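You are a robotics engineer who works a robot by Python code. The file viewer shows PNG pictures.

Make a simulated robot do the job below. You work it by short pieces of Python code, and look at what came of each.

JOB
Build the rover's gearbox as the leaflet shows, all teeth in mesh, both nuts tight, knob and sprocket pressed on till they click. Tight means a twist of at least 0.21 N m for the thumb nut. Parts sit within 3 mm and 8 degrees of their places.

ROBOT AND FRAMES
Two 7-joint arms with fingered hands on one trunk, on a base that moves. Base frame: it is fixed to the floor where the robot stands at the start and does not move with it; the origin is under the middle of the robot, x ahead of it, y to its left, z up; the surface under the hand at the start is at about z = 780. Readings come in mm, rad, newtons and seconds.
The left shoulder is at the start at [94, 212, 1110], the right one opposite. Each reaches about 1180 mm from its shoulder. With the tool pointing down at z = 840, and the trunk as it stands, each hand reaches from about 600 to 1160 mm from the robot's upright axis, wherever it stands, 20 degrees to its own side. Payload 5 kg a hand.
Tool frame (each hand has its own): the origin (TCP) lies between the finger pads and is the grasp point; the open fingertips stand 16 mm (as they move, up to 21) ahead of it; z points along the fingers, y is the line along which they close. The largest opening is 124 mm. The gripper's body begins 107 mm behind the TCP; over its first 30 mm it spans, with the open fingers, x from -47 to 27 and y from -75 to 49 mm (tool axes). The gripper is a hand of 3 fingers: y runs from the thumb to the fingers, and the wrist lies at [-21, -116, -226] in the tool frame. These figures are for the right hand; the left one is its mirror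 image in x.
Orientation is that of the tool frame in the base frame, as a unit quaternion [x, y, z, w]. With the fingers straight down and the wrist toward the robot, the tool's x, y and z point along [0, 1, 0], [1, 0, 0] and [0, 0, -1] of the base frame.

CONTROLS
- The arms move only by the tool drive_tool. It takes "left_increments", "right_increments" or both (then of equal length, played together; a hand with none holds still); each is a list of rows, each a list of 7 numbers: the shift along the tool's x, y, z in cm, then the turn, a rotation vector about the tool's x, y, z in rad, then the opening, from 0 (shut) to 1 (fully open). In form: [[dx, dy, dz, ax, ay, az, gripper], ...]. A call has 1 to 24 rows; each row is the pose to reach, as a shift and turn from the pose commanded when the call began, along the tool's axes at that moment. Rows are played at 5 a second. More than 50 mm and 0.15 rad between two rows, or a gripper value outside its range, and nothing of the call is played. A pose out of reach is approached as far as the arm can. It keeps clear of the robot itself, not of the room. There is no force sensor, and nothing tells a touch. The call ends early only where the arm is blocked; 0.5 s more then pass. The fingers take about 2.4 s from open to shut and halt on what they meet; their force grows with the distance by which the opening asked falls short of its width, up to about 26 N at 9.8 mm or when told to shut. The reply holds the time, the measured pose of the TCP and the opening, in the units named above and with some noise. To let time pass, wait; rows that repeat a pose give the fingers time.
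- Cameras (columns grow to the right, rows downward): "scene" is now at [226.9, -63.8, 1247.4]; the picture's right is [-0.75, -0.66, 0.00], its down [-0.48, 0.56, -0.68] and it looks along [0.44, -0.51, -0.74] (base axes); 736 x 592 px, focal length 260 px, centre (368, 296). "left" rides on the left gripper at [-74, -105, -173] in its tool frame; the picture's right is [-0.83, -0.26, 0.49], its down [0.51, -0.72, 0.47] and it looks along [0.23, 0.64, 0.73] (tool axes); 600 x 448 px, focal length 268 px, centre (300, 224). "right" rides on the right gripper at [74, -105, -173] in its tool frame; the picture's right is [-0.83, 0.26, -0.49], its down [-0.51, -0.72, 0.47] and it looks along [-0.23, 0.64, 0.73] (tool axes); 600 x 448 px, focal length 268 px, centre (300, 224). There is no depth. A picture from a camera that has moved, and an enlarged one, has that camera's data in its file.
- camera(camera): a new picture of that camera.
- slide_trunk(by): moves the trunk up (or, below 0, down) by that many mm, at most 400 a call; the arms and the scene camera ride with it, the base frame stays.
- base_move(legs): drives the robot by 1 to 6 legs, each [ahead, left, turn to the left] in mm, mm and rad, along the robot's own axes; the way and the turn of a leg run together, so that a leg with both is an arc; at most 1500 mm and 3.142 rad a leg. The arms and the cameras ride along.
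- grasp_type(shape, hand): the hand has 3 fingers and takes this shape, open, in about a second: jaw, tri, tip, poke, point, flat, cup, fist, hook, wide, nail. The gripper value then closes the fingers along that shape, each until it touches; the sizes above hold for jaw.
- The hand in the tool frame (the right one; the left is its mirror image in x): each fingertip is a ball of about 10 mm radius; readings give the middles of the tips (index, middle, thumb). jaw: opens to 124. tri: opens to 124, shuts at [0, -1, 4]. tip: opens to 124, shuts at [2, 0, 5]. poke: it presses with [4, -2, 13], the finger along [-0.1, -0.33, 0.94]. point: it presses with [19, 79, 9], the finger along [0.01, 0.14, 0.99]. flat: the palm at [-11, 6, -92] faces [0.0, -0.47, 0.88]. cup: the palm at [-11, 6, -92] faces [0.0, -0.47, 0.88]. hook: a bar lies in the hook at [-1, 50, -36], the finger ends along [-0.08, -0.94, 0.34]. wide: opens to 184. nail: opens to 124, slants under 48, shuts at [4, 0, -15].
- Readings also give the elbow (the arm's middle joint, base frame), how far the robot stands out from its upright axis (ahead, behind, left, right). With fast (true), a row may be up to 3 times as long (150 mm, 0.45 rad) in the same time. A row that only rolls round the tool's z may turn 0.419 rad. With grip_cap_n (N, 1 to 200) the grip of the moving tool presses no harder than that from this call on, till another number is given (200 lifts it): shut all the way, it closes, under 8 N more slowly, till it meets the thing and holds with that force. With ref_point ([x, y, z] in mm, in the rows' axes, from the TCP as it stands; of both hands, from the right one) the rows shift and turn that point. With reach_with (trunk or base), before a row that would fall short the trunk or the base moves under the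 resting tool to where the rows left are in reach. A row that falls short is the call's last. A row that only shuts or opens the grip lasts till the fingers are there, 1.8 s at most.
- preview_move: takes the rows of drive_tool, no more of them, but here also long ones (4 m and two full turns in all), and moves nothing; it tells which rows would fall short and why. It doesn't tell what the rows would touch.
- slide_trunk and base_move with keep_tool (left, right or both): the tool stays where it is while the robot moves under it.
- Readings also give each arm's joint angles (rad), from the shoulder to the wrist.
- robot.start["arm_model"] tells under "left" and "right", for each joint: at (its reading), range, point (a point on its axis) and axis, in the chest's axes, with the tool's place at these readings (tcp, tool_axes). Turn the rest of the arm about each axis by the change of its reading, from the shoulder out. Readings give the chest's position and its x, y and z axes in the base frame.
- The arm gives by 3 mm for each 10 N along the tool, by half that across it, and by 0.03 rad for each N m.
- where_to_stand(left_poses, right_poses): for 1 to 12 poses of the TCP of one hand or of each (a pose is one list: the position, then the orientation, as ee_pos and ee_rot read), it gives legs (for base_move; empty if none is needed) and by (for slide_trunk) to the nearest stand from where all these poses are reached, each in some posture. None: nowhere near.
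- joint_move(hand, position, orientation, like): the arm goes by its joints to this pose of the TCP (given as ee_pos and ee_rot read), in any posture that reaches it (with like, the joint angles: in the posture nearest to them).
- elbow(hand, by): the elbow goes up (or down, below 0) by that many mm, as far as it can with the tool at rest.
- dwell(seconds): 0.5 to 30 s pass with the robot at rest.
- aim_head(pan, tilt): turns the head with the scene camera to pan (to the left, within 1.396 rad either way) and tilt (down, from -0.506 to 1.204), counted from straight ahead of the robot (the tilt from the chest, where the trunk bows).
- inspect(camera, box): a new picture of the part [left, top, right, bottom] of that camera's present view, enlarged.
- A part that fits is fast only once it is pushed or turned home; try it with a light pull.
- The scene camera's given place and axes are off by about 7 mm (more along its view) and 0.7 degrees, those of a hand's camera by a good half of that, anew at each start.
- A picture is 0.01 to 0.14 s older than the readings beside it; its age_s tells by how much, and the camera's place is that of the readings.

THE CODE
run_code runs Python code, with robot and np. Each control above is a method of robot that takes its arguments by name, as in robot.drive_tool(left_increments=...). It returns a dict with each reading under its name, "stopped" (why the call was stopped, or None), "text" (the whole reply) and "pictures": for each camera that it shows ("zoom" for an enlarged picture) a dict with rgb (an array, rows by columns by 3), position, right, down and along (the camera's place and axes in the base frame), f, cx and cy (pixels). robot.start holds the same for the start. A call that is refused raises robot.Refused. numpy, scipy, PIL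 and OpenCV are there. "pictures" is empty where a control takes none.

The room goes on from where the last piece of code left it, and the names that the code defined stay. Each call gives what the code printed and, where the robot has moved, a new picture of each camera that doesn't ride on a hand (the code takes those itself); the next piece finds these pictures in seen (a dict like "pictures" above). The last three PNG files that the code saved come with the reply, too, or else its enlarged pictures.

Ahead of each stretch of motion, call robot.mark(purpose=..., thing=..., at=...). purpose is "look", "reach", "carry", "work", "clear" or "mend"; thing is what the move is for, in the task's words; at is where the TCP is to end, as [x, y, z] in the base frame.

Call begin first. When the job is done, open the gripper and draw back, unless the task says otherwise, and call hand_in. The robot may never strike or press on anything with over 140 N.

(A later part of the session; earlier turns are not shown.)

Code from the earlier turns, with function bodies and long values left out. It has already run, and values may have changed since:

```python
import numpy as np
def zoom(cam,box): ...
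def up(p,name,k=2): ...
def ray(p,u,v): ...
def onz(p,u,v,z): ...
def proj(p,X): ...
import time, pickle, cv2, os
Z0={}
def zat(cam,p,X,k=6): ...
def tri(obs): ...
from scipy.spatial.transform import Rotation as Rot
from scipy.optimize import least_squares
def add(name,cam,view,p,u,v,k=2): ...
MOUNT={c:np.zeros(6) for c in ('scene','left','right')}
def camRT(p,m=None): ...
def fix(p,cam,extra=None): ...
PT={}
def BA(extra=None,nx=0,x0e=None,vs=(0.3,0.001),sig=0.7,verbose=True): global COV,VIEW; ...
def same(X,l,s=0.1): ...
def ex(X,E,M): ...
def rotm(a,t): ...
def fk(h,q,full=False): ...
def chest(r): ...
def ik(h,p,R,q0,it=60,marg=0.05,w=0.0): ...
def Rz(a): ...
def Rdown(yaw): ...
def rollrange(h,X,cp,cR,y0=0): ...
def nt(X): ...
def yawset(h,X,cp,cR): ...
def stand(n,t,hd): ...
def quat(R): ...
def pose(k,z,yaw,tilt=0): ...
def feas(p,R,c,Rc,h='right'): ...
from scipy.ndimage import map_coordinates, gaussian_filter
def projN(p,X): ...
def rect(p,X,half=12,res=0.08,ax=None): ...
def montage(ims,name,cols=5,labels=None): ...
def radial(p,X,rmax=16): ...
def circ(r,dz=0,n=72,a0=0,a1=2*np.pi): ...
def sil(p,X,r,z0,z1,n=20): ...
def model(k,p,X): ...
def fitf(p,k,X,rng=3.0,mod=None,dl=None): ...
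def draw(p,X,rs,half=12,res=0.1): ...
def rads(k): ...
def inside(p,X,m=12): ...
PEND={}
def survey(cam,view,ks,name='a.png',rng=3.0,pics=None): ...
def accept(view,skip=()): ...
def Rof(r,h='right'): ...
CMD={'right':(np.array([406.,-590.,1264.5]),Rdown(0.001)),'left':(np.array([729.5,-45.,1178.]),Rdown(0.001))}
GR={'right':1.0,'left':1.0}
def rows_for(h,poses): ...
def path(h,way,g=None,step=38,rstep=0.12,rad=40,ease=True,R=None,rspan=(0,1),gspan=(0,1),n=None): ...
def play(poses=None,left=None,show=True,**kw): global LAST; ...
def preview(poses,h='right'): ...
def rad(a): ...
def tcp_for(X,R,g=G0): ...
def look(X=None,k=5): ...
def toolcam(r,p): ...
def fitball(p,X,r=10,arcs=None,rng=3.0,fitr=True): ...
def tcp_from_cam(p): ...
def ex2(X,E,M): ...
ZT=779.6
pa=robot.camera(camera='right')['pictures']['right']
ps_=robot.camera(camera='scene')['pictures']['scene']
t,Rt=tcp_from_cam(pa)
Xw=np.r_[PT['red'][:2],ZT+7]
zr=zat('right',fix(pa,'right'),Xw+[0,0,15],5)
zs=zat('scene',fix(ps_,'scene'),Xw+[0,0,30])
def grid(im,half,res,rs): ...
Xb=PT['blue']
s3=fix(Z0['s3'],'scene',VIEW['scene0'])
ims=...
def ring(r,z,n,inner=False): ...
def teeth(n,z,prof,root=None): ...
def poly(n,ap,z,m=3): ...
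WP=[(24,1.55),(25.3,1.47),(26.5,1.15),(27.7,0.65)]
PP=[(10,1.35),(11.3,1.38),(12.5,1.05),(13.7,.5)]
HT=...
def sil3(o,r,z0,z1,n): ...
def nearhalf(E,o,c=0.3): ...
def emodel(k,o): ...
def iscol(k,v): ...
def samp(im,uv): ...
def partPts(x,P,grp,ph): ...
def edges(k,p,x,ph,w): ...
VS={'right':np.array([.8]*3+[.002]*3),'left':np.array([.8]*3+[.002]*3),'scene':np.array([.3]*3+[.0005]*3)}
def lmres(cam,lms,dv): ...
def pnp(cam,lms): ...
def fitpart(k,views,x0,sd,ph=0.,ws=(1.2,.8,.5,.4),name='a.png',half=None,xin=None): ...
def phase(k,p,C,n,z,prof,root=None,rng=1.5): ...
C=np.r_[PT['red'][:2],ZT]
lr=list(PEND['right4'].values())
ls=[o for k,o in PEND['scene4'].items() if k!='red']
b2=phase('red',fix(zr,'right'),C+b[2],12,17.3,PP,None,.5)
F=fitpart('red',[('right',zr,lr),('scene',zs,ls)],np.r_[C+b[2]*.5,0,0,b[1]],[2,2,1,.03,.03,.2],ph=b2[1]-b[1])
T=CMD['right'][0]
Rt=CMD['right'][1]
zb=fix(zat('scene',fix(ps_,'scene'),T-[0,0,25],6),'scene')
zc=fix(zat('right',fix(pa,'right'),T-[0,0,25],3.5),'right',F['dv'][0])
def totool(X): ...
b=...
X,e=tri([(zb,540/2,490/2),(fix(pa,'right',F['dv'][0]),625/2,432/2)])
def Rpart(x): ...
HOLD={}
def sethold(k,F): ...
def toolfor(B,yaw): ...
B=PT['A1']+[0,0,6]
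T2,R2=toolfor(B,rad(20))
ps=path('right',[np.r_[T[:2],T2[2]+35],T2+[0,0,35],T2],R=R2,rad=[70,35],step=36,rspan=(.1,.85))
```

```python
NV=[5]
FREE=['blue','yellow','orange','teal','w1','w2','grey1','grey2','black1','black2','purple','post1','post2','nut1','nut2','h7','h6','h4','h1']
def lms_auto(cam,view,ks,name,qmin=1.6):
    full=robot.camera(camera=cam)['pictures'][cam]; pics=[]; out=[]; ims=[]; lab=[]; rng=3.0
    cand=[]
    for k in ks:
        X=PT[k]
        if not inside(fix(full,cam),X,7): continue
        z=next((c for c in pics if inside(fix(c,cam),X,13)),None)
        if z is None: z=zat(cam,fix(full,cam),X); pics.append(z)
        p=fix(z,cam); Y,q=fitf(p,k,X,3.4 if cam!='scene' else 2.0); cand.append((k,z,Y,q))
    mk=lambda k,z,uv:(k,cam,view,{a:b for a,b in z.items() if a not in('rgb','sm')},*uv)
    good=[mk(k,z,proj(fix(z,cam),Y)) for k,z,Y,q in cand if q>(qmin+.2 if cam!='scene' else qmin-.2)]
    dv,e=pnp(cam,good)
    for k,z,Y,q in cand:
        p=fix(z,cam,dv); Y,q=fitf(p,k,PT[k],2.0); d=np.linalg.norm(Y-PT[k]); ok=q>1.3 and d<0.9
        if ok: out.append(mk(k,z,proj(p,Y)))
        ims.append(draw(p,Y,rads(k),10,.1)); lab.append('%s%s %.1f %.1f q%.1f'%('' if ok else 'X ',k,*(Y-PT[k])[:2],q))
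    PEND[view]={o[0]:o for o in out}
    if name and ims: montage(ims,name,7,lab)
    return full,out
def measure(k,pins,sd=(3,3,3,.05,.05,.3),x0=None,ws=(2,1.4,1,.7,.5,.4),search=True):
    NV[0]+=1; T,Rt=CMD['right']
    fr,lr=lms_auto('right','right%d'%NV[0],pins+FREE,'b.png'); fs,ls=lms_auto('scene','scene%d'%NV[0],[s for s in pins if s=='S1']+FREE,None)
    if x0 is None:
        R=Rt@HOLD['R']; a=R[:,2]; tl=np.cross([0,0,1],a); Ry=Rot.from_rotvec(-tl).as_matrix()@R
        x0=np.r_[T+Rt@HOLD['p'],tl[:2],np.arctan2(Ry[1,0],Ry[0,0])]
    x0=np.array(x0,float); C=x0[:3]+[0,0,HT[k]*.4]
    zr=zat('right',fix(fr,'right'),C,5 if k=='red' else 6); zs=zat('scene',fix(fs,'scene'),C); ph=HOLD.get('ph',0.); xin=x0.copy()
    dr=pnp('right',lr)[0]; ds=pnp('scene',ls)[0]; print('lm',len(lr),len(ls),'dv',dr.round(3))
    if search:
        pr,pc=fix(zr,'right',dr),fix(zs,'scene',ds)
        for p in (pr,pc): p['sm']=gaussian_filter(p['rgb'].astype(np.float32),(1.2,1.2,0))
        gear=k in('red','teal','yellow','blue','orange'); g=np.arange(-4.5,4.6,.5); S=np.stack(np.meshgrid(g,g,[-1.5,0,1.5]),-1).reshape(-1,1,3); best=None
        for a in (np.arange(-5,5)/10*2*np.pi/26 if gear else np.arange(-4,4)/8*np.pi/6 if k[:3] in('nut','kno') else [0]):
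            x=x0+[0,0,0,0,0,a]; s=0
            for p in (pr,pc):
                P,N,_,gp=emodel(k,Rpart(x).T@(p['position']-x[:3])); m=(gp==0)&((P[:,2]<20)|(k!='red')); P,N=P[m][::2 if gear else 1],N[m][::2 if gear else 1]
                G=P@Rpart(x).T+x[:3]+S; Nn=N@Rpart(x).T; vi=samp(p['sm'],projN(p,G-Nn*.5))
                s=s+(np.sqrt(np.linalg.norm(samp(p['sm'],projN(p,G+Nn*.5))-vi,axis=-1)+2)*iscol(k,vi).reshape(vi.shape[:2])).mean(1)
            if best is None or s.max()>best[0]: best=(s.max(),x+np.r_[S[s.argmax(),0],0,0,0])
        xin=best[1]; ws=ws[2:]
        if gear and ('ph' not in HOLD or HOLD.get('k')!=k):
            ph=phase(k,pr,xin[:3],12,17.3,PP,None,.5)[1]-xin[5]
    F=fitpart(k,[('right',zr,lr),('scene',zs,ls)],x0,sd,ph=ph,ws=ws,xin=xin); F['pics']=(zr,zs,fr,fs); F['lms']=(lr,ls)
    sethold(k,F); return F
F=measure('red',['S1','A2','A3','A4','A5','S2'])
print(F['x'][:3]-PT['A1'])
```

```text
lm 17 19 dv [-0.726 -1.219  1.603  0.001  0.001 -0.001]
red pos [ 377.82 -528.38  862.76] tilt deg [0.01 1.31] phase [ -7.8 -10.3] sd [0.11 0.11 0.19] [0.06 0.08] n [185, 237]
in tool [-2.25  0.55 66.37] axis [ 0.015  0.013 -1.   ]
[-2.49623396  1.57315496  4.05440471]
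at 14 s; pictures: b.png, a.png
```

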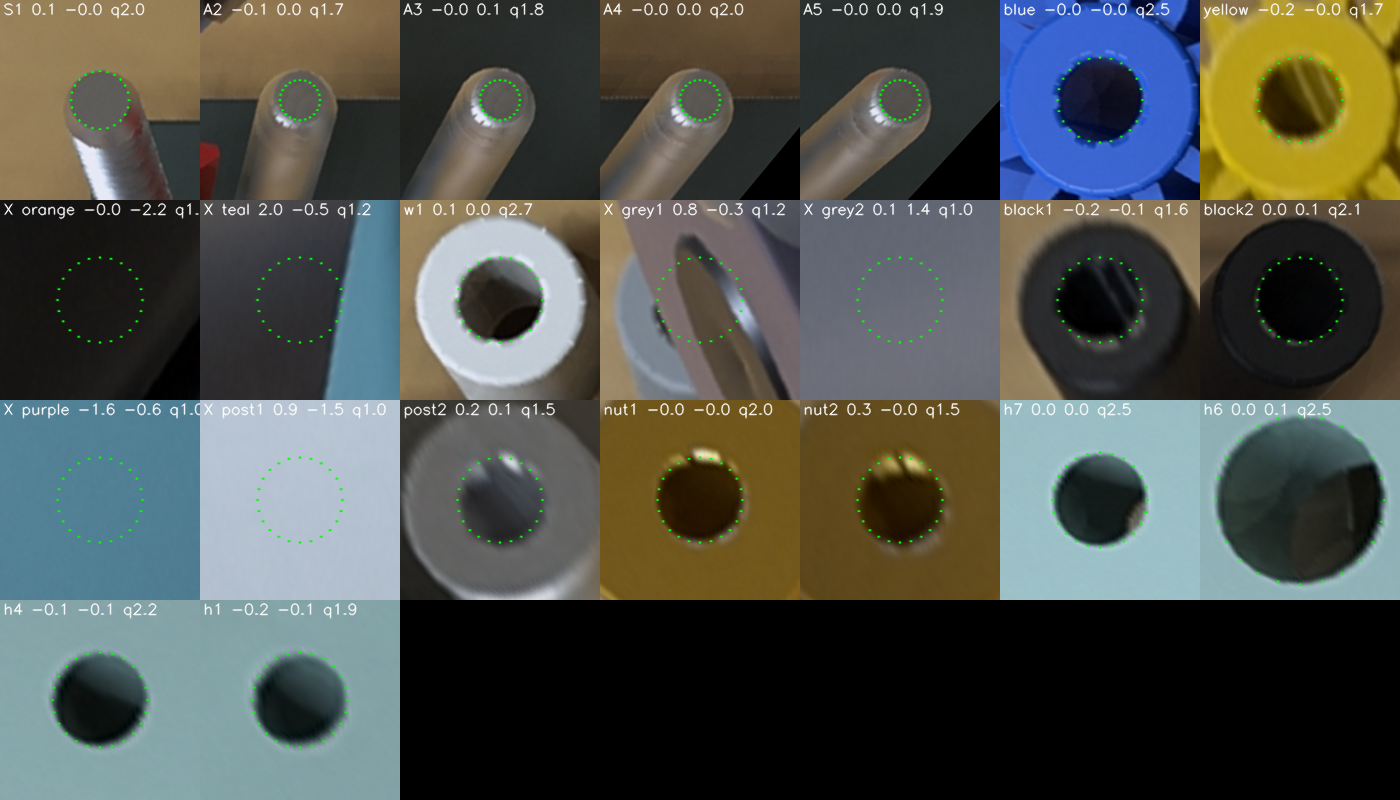

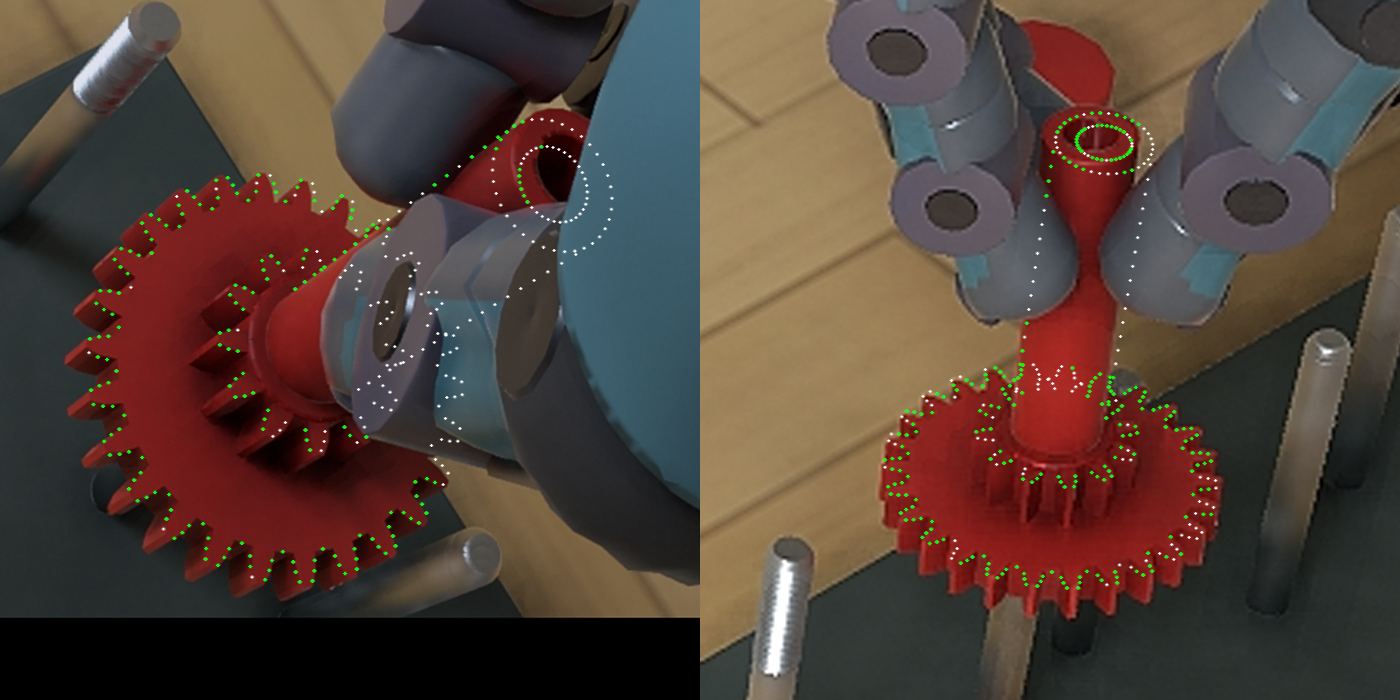

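```python
GEARS=('red','teal','yellow','blue','orange')
def escore(k,ps,xs,sel,ph=0,dl=.5):
    """edge score for many poses xs"""
    s=0; x=xs[len(xs)//2]; Rs=(Rot.from_rotvec(np.c_[xs[:,3:5],np.zeros(len(xs))])*Rot.from_rotvec(np.c_[np.zeros((len(xs),2)),xs[:,5]])).as_matrix()
    for p in ps:
        P,N,_,gp=emodel(k,Rpart(x).T@(p['position']-x[:3])); m=(gp==0)&sel(P); P,N=P[m],N[m]
        G=np.einsum('sij,nj->sni',Rs,P)+xs[:,None,:3]; Nn=np.einsum('sij,nj->sni',Rs,N); vi=samp(p['sm'],projN(p,G-Nn*dl))
        s=s+(np.sqrt(np.linalg.norm(samp(p['sm'],projN(p,G+Nn*dl))-vi,axis=-1)+2)*iscol(k,vi).reshape(vi.shape[:2])).mean(1)
    return s
def refit(k,F,x0,sd=(3,3,3,.05,.05,.3),search=True,rng=4.5,newph=False,ws=(1.2,.9,.7,.5,.4),name='a.png'):
    zr,zs=F['pics'][:2]; lr,ls=F['lms']; dr=pnp('right',lr)[0]; ds=pnp('scene',ls)[0]
    pr,pc=fix(zr,'right',dr),fix(zs,'scene',ds); x=np.array(x0,float); ph=HOLD.get('ph',0.); H=HT[k]
    for p in (pr,pc): p['sm']=gaussian_filter(p['rgb'].astype(np.float32),(1.2,1.2,0))
    if search:
        gear=k in GEARS; g=np.arange(-rng,rng+.1,.5)
        A=np.arange(-5,5)/10*2*np.pi/26 if gear else np.arange(-4,4)/8*np.pi/6 if k[:3] in('nut','kno') else [0]
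        S=np.stack(np.meshgrid(g,g,[-1.5,0,1.5]),-1).reshape(-1,3); best=None
        sel=(lambda P:(P[:,2]<20)&(np.arange(len(P))%2==0)) if gear else (lambda P:P[:,2]>-1)
        for a in A:
            xs=x+np.c_[S,np.zeros((len(S),2)),np.full(len(S),a)]; s=escore(k,(pr,pc),xs,sel)
            if best is None or s.max()>best[0]: best=(s.max(),xs[s.argmax()])
        x=best[1]
        if H>=18 and k not in('yellow','blue','orange'):
            piv=8 if gear else H; g=np.arange(-6,6.1,.4)/abs(H-piv if gear else H); S=np.stack(np.meshgrid(g,g),-1).reshape(-1,2)
            if not gear: S=S[np.linalg.norm(S,axis=1)<.2]
            xs=x+np.c_[-S[:,1]*piv,S[:,0]*piv,np.zeros(len(S)),S,np.zeros(len(S))]
            s=escore(k,(pr,pc),xs,(lambda P:P[:,2]>20) if gear else (lambda P:P[:,2]>-1)); x=xs[s.argmax()]
        if gear and newph: ph=phase(k,pr,x[:3],12,17.3,PP,None,.5)[1]-x[5]
    G=fitpart(k,[('right',zr,lr),('scene',zs,ls)],np.array(x0,float),sd,ph=ph,ws=ws,xin=x,name=name); G['pics']=F['pics']; G['lms']=F['lms']; return G
def predx():
    T,Rt=CMD['right']; R=Rt@HOLD['R']; tl=np.cross([0,0,1],R[:,2]); Ry=Rot.from_rotvec(-tl).as_matrix()@R
    return np.r_[T+Rt@HOLD['p'],tl[:2],np.arctan2(Ry[1,0],Ry[0,0])]
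def shoot(C,pins,kz=6):
    NV[0]+=1
    fr,lr=lms_auto('right','right%d'%NV[0],pins+FREE,'b.png'); fs,ls=lms_auto('scene','scene%d'%NV[0],[s for s in pins if s=='S1']+FREE,None)
    print('lm',len(lr),len(ls),'dv',pnp('right',lr)[0].round(3))
    return dict(pics=(zat('right',fix(fr,'right'),C,kz),zat('scene',fix(fs,'scene'),C),fr,fs),lms=(lr,ls))
def measure(k,pins,x0=None,hold=True,**kw):
    new=x0 is not None; x0=predx() if x0 is None else np.array(x0,float)
    F=refit(k,shoot(x0[:3]+[0,0,HT[k]*.4],pins,5 if k=='red' else 6),x0,newph=new,**kw)
    if hold: sethold(k,F)
    return F
F=refit('red',F,F['x']); sethold('red',F); print(F['x'][:3]-PT['A1'])
```

```text
red pos [ 377.19 -528.3   863.07] tilt deg [0.44 3.75] phase [-8.  -9.2] sd [0.09 0.1  0.16] [0.04 0.05] n [221, 301]
in tool [-1.95 -0.02 66.07] axis [-0.007  0.051 -0.999]
[-3.12721818  1.65421169  4.36574267]
at 14 s; pictures: a.png
```

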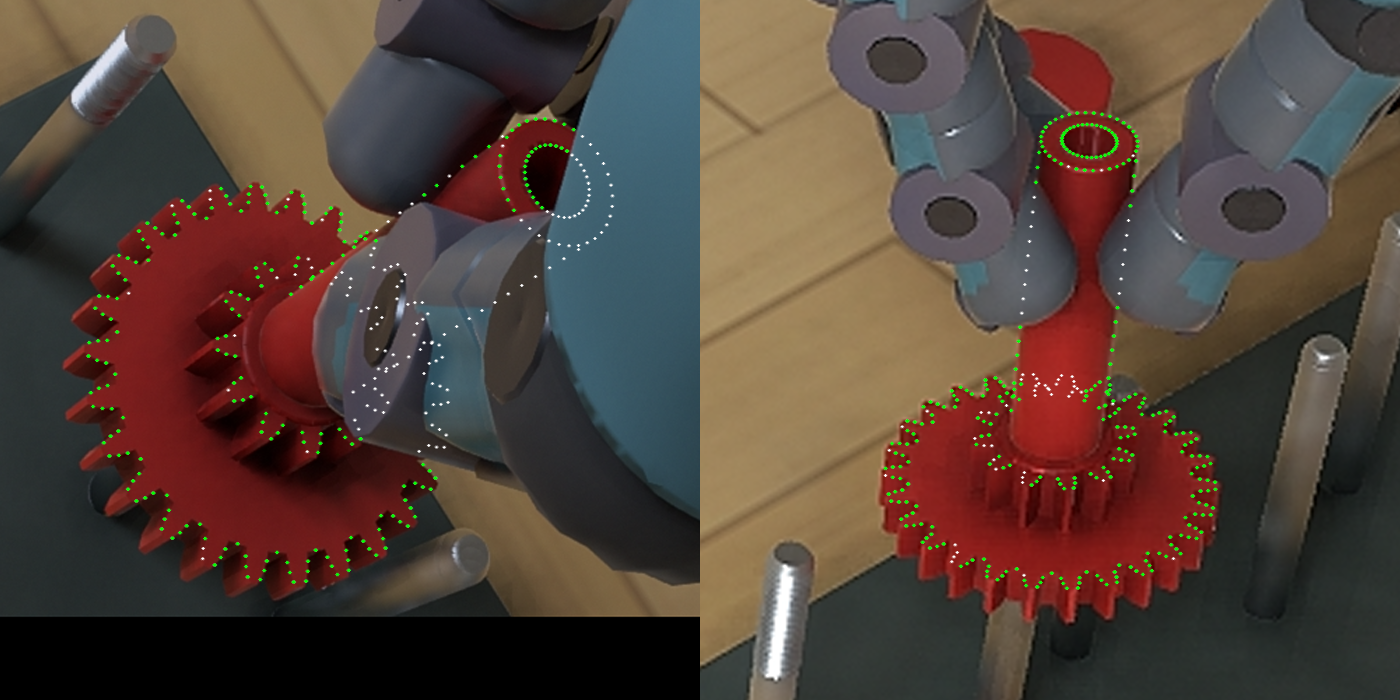

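```python
def yawof(R): return np.arctan2(R[1,1],R[0,1])
def goto_part(B,yaw=None,n=2,step=15,**kw):
    yaw=yawof(CMD['right'][1]) if yaw is None else yaw
    T2,R2=toolfor(B,yaw); return path('right',[T2],R=R2,n=n,step=step,**kw)
ps=goto_part(PT['A1']+[0,0,2],n=3)
r=play(ps)
F=measure('red',['S1','A2','A3','A4','A5','S2'],rng=2); print(F['x'][:3]-PT['A1'])
```

```text
t 15.1 cmd [ 376.4 -528.8  926.7] err [2.9 1.3 0.9] [-0.002 -0.003  0.002] open 2.3 tips [[9.1, 8.4, 5.4], [-16.4, 8.6, 5.5], [0.0, -13.0, 3.5]] q [-0.04, 0.761, 0.869, 2.044, 1.326, -1.424, -0.496] elbow [-124.1, -478.8, 965.9] chest [-15.2, 80.9, 1275.0]
lm 17 19 dv [-0.19  -1.016  1.677 -0.001 -0.001  0.   ]
red pos [ 381.01 -529.87  861.86] tilt deg [-0.08  0.05] phase [-8.  -9.2] sd [0.09 0.1  0.15] [0.04 0.05] n [219, 304]
in tool [-2.11  0.71 64.95] axis [-0.006  0.052 -0.999]
[0.68945187 0.08194961 3.15577961]
at 15 s; pictures: scene, b.png, a.png
```

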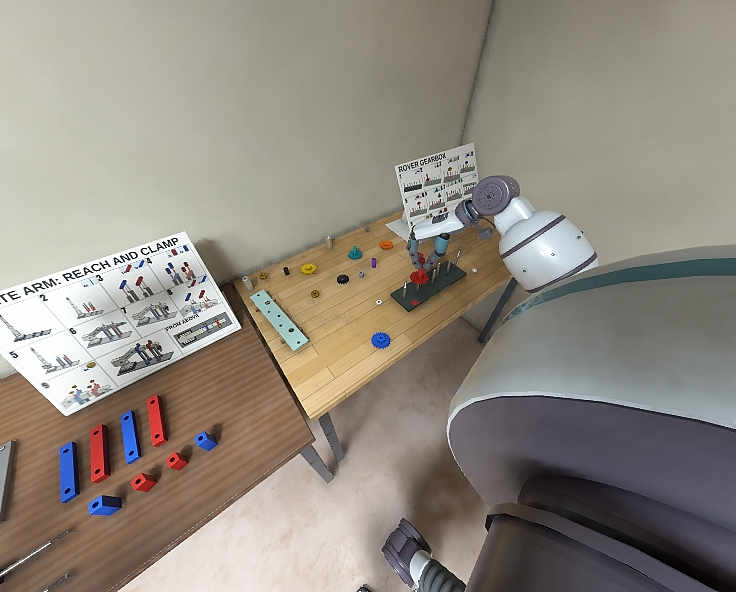

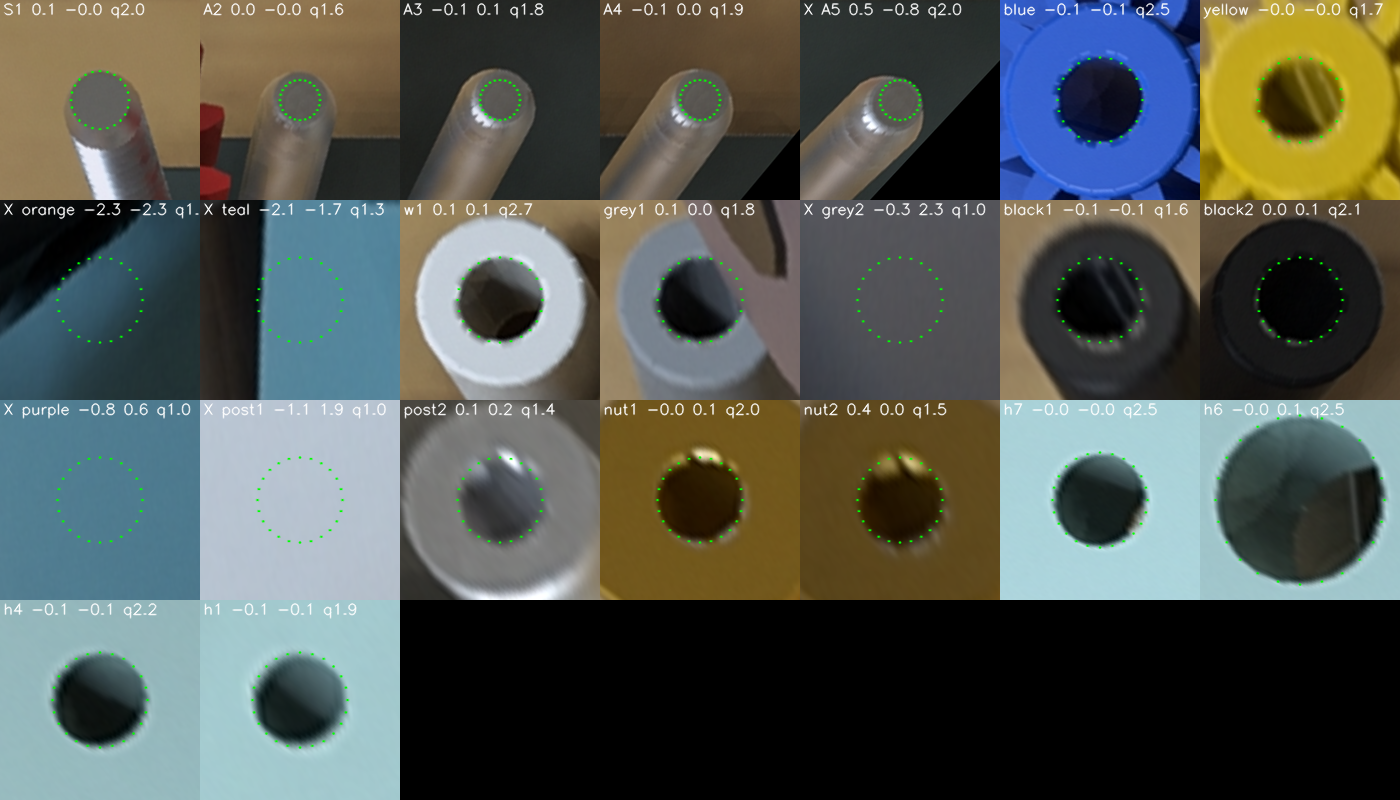

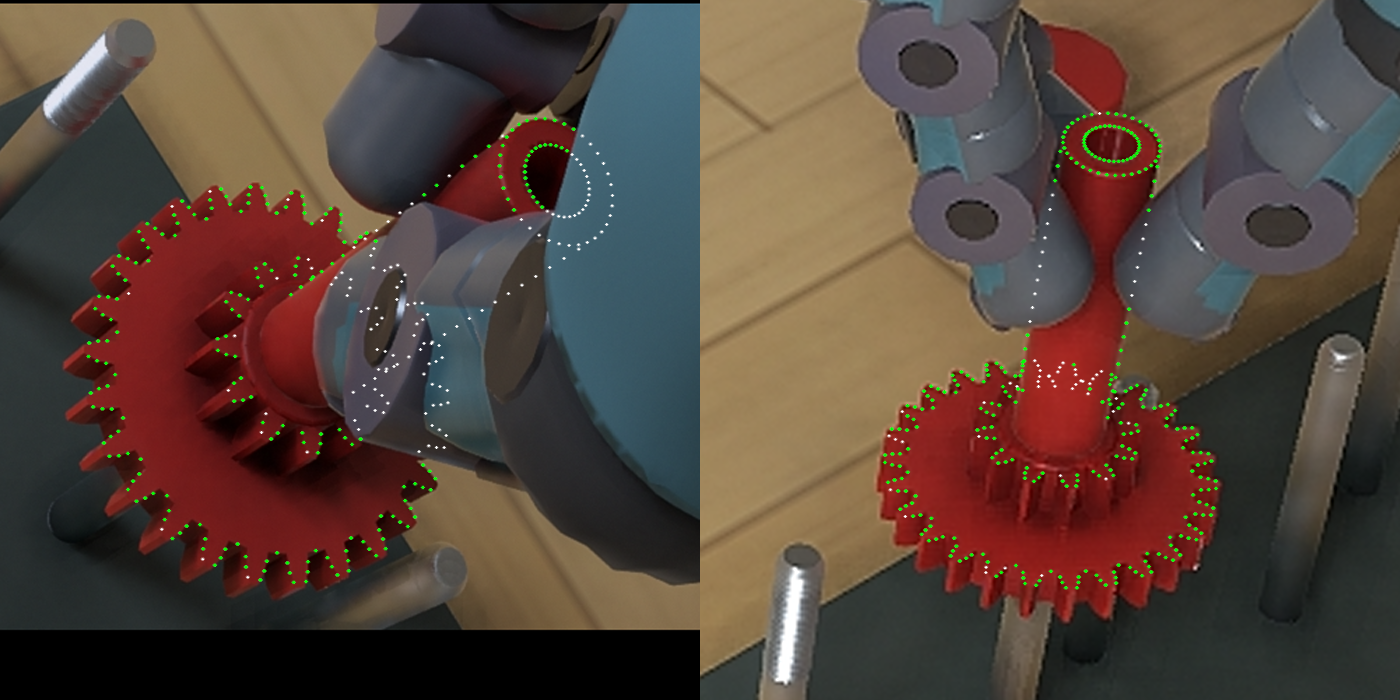

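```python
def slide(pin,zs,yaw=None,g=None):
    yaw=yawof(CMD['right'][1]) if yaw is None else yaw
    return [(*toolfor(np.r_[PT[pin][:2],z],yaw),GR['right'] if g is None else g) for z in zs]
z0=PT['A1'][2]
r=play(slide('A1',z0+np.array([1.5,-1,-4,-8,-12])))
F=measure('red',['S1','A2','A3','A4','A5','S2'],rng=3); print(F['x'][:3]-PT['A1'])
```

```text
t 16.6 cmd [ 375.6 -529.   911.5] err [1.8 1.8 0.5] [ 0.001 -0.     0.005] open 2.3 tips [[9.1, 8.4, 5.4], [-16.4, 8.6, 5.5], [0.0, -13.0, 3.5]] q [-0.045, 0.745, 0.855, 2.035, 1.314, -1.407, -0.517] elbow [-130.0, -475.2, 958.2] chest [-15.1, 80.9, 1275.0]
lm 16 19 dv [-0.035  0.044  0.006  0.001 -0.    -0.001]
red pos [ 380.16 -530.06  846.8 ] tilt deg [ 0.03 -0.46] phase [-8.  -9.2] sd [0.1  0.11 0.16] [0.04 0.05] n [224, 299]
in tool [-2.16  0.53 64.84] axis [-0.003  0.044 -0.999]
[ -0.15760162  -0.10821448 -11.89971368]
at 17 s; pictures: scene, b.png, a.png
```

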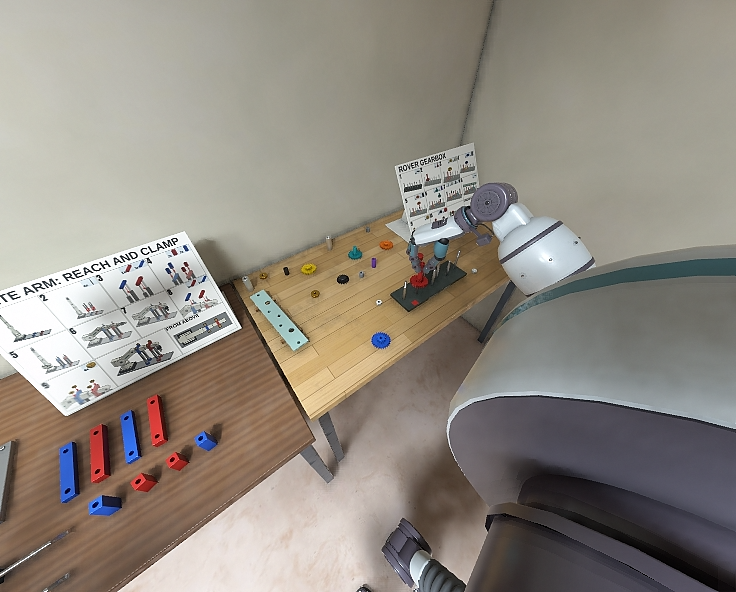

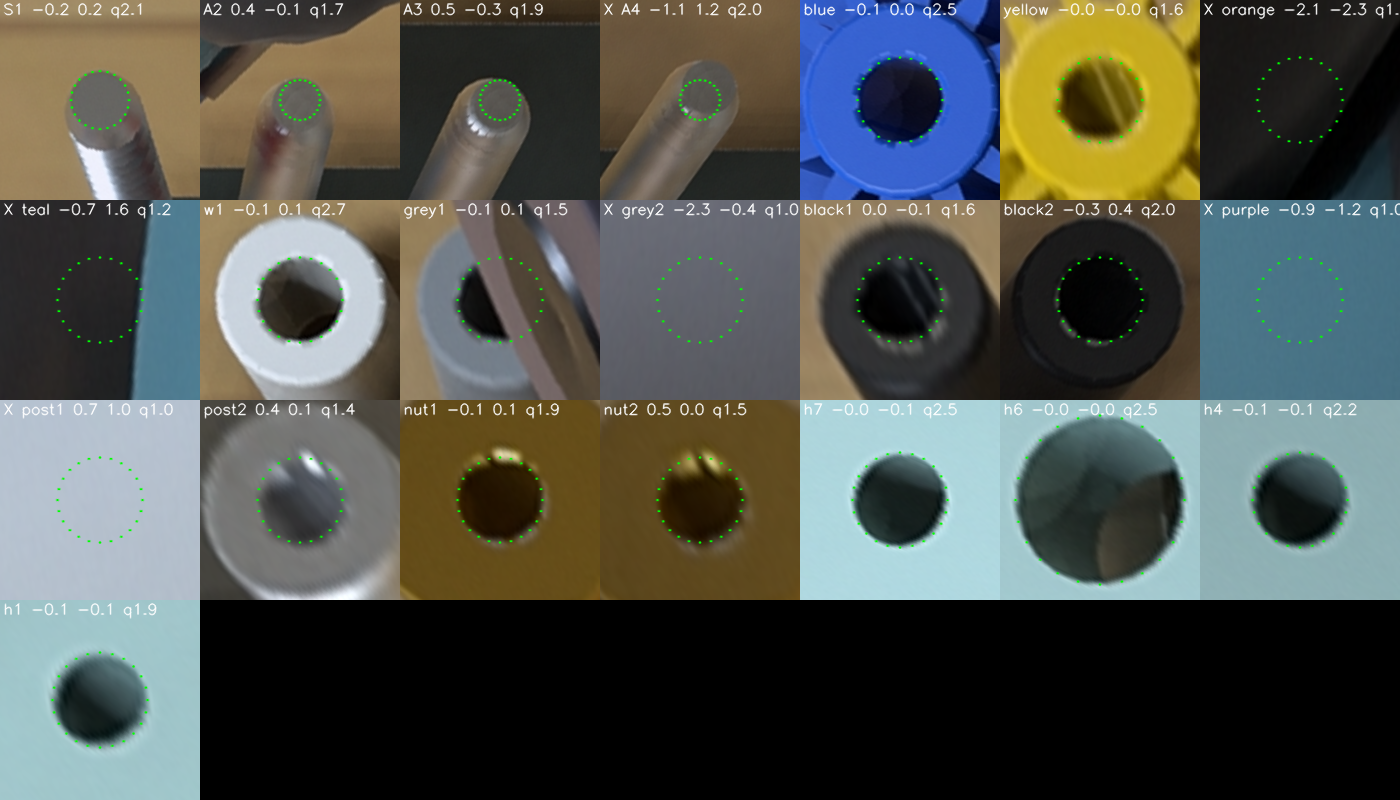

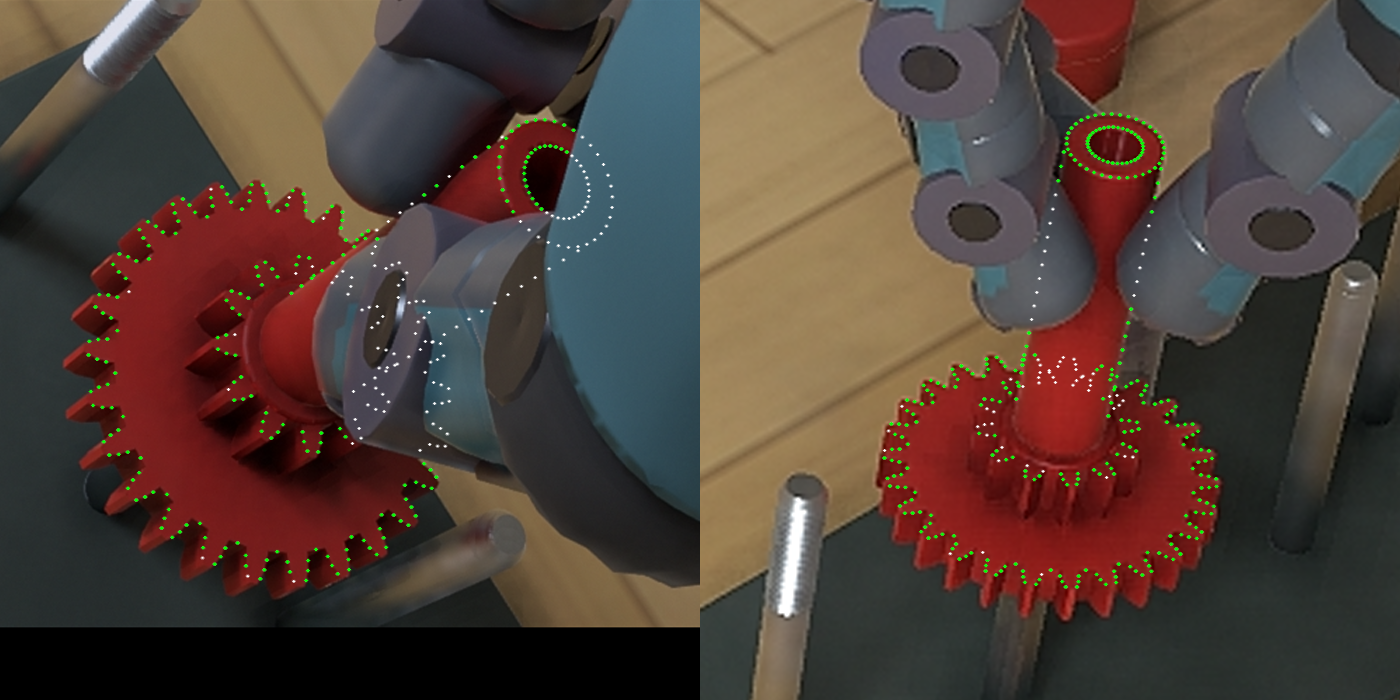

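```python
ZB=ZT+14
for v in ('right6','scene6','scene7'): accept(v)
ps=slide('A1',[838,826,814,804,797.5,ZB+.6])
r=play(ps)
robot.mark(purpose='clear',thing='red gear',at=(CMD['right'][0]+[0,0,60]).tolist())
T,R=CMD['right']
r=play([(T,R,24/124)])
look(T-[0,0,30],k=3)
```

```text
t 18.2 cmd [ 376.3 -528.9  858.9] err [0.9 2.6 0.9] [-0.002 -0.009  0.005] open 3.4 tips [[9.3, 9.2, 4.4], [-16.4, 8.6, 5.5], [0.0, -13.0, 3.5]] q [-0.052, 0.698, 0.792, 1.995, 1.274, -1.339, -0.581] elbow [-138.3, -460.7, 945.5] chest [-15.1, 80.8, 1275.0]
t 19.7 cmd [ 376.3 -528.9  858.9] err [0.6 2.9 1.2] [ 0.006 -0.004  0.003] open 23.9 tips [[8.9, 22.3, 5.2], [-14.5, 21.6, 5.3], [-0.9, -23.8, 2.7]] q [-0.052, 0.702, 0.792, 1.991, 1.278, -1.342, -0.576] elbow [-136.6, -458.3, 946.4] chest [-15.1, 80.9, 1275.0]
at 20 s; pictures: scene, a.png, b.png, c.png
```

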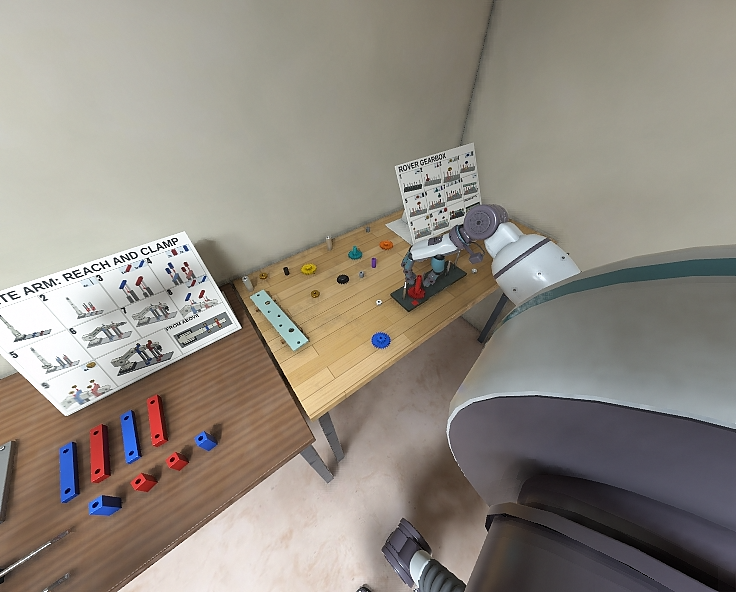

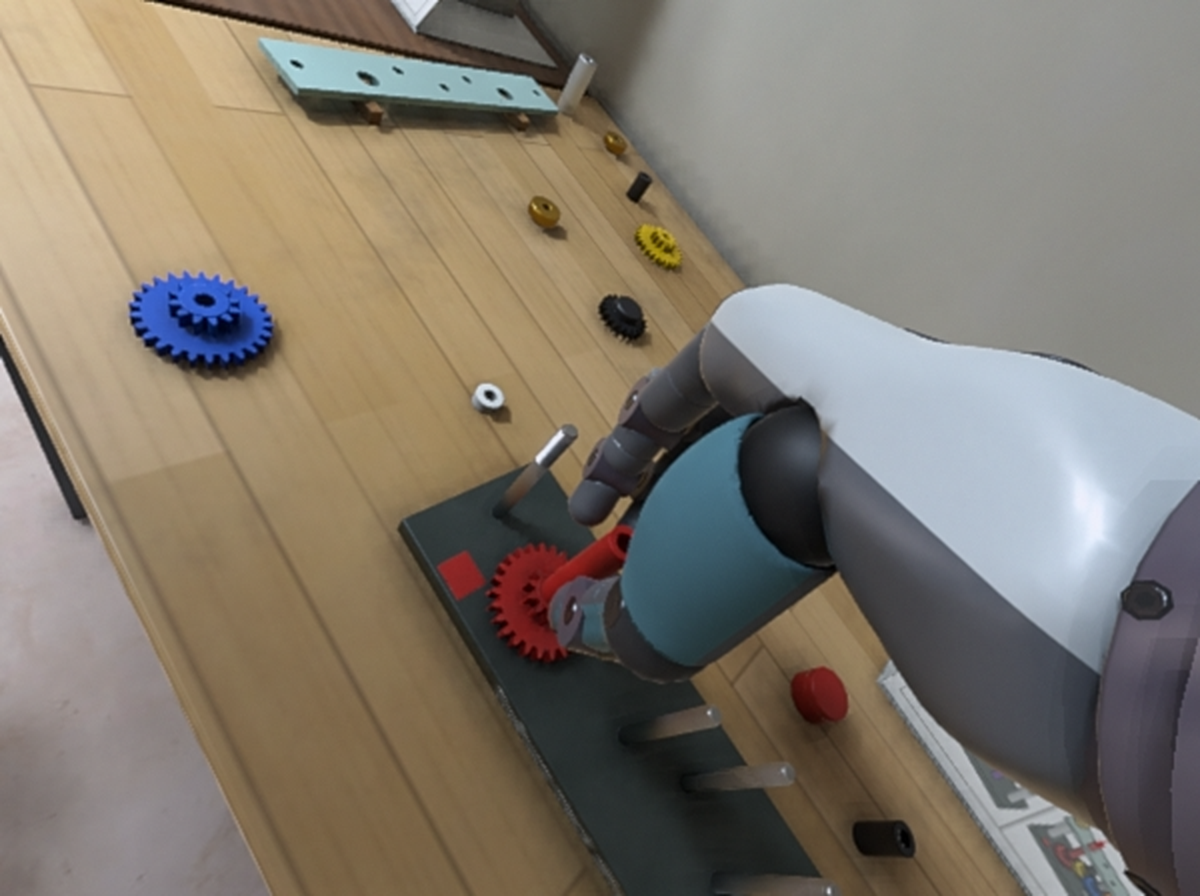

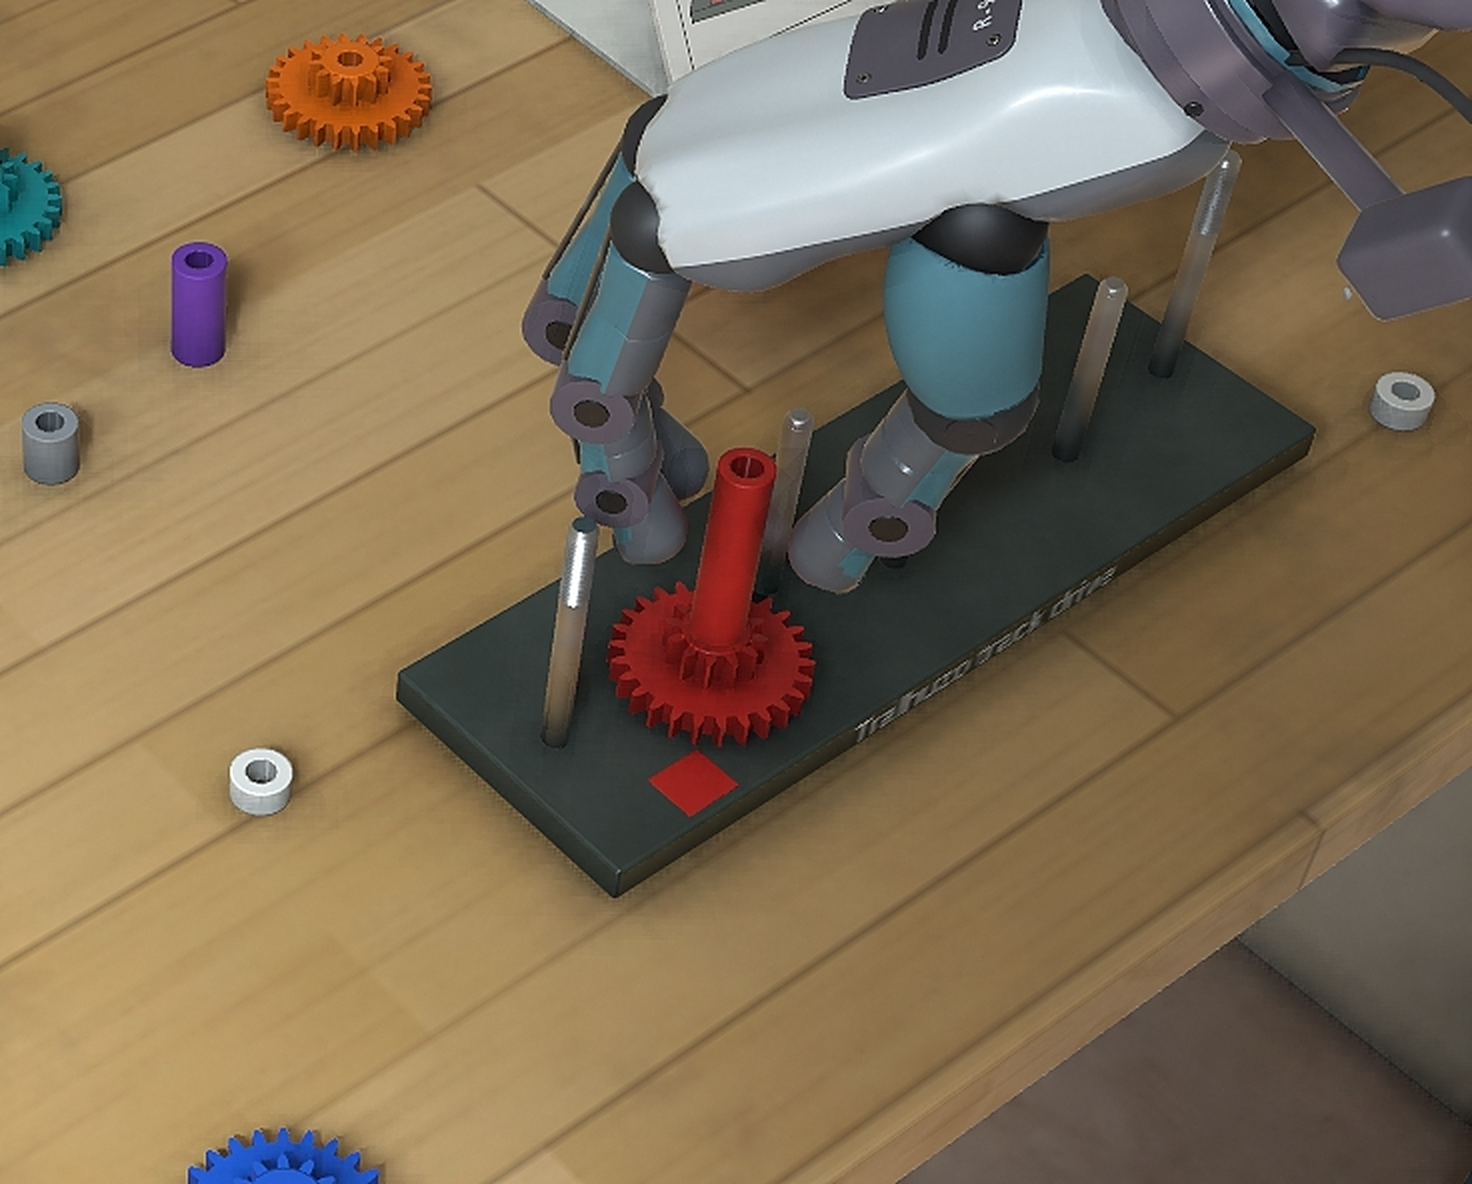

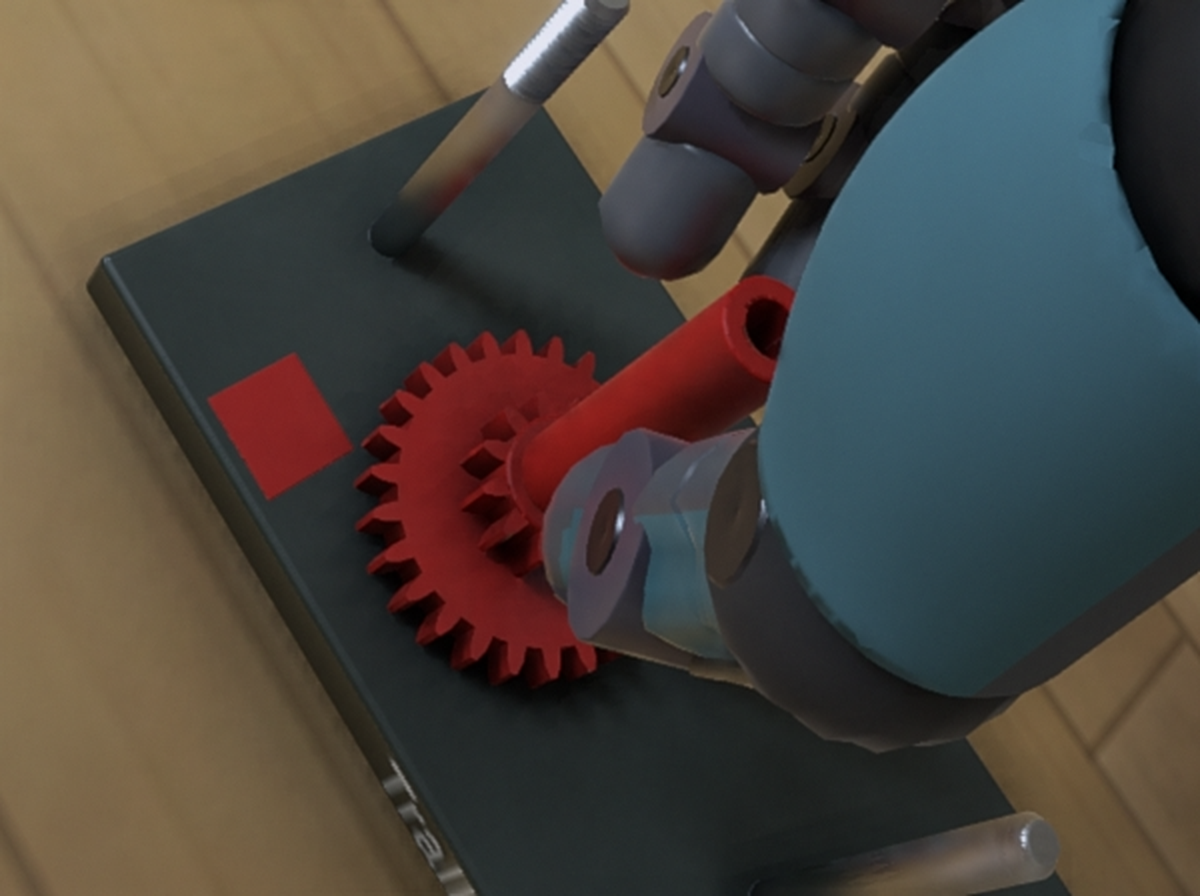

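```python
T,R=CMD['right']
Rw=Rdown(rad(-15)); Tw=tcp_for(np.r_[PT['w1'][:2],835],Rw,[4,0,0])
ps=path('right',[T+[0,0,60],np.r_[Tw[:2],T[2]+60],Tw],R=Rw,g=0.6,rad=[22,45],step=34,rspan=(.2,.8),gspan=(.25,.9))
robot.mark(purpose='reach',thing='white spacer',at=Tw.tolist())
r=play(ps)
r=robot.grasp_type(shape='nail',hand='right'); print(r['text']); GR['right']=1.0
r=play(path('right',[Tw-[0,0,18]],g=30/124,n=4)); look(k=3)
```

```text
t 22.4 cmd [ 453. -430.  835.] err [0.7 0.8 0.9] [0.002 0.001 0.005] open 70.7 tips [[8.2, 45.3, 5.2], [-15.9, 46.0, 4.7], [-0.4, -46.9, 3.9]] q [0.115, 0.663, 0.422, 2.187, 0.588, -1.37, 0.337] elbow [-77.9, -436.5, 909.3] chest [-16.2, 81.2, 1278.1]
time_s: 23.3
left_ee_pos: [640.1, 230.2, 1111.5]
left_ee_rot: [0.707, 0.707, 0.002, 0.0]
left_opening: 123.5
left_shape: jaw
left_fingertips: [[-9.6, 71.2, 4.0], [16.1, 72.3, 5.0], [-0.4, -71.7, 2.2]]
left_joint angles: [1.566, 0.756, -0.874, 2.08, 0.862, -1.744, 0.986]
left_elbow: [340.3, 602.7, 1133.0]
right_ee_pos: [453.6, -428.8, 836.1]
right_ee_rot: [0.792, 0.611, 0.0, -0.001]
right_opening: 115.5
right_shape: nail
right_fingertips: [[-0.3, 70.5, 3.6], [-12.9, -4.9, -53.5], [-0.2, -70.3, 3.0]]
right_joint angles: [0.115, 0.663, 0.422, 2.189, 0.586, -1.37, 0.339]
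right_elbow: [-77.9, -436.5, 909.3]
trunk travel left (down, up): [-460.0, 104.0]
robot x, y, heading: [-63.2, 82.3, 0.002]
stands out: [799.0, 260.0, 612.0, 609.0]
chest position: [-16.1, 81.2, 1278.0]
chest axes: [[0.9092, 0.0022, -0.4162], [-0.0024, 1.0, 0.0], [0.4162, 0.001, 0.9093]]
head pan, tilt: [-0.853, 0.829]
t 24.8 cmd [ 453. -430.  817.] err [0.  2.  1.2] [ 0.003 -0.     0.004] open 70.3 tips [[0.2, 39.2, -3.8], [-12.6, -4.4, -57.1], [-0.3, -50.3, 2.3]] q [0.105, 0.648, 0.407, 2.166, 0.567, -1.335, 0.328] elbow [-83.0, -430.7, 903.4] chest [-16.1, 81.2, 1278.0]
at 26 s; pictures: scene, a.png, b.png, c.png
```

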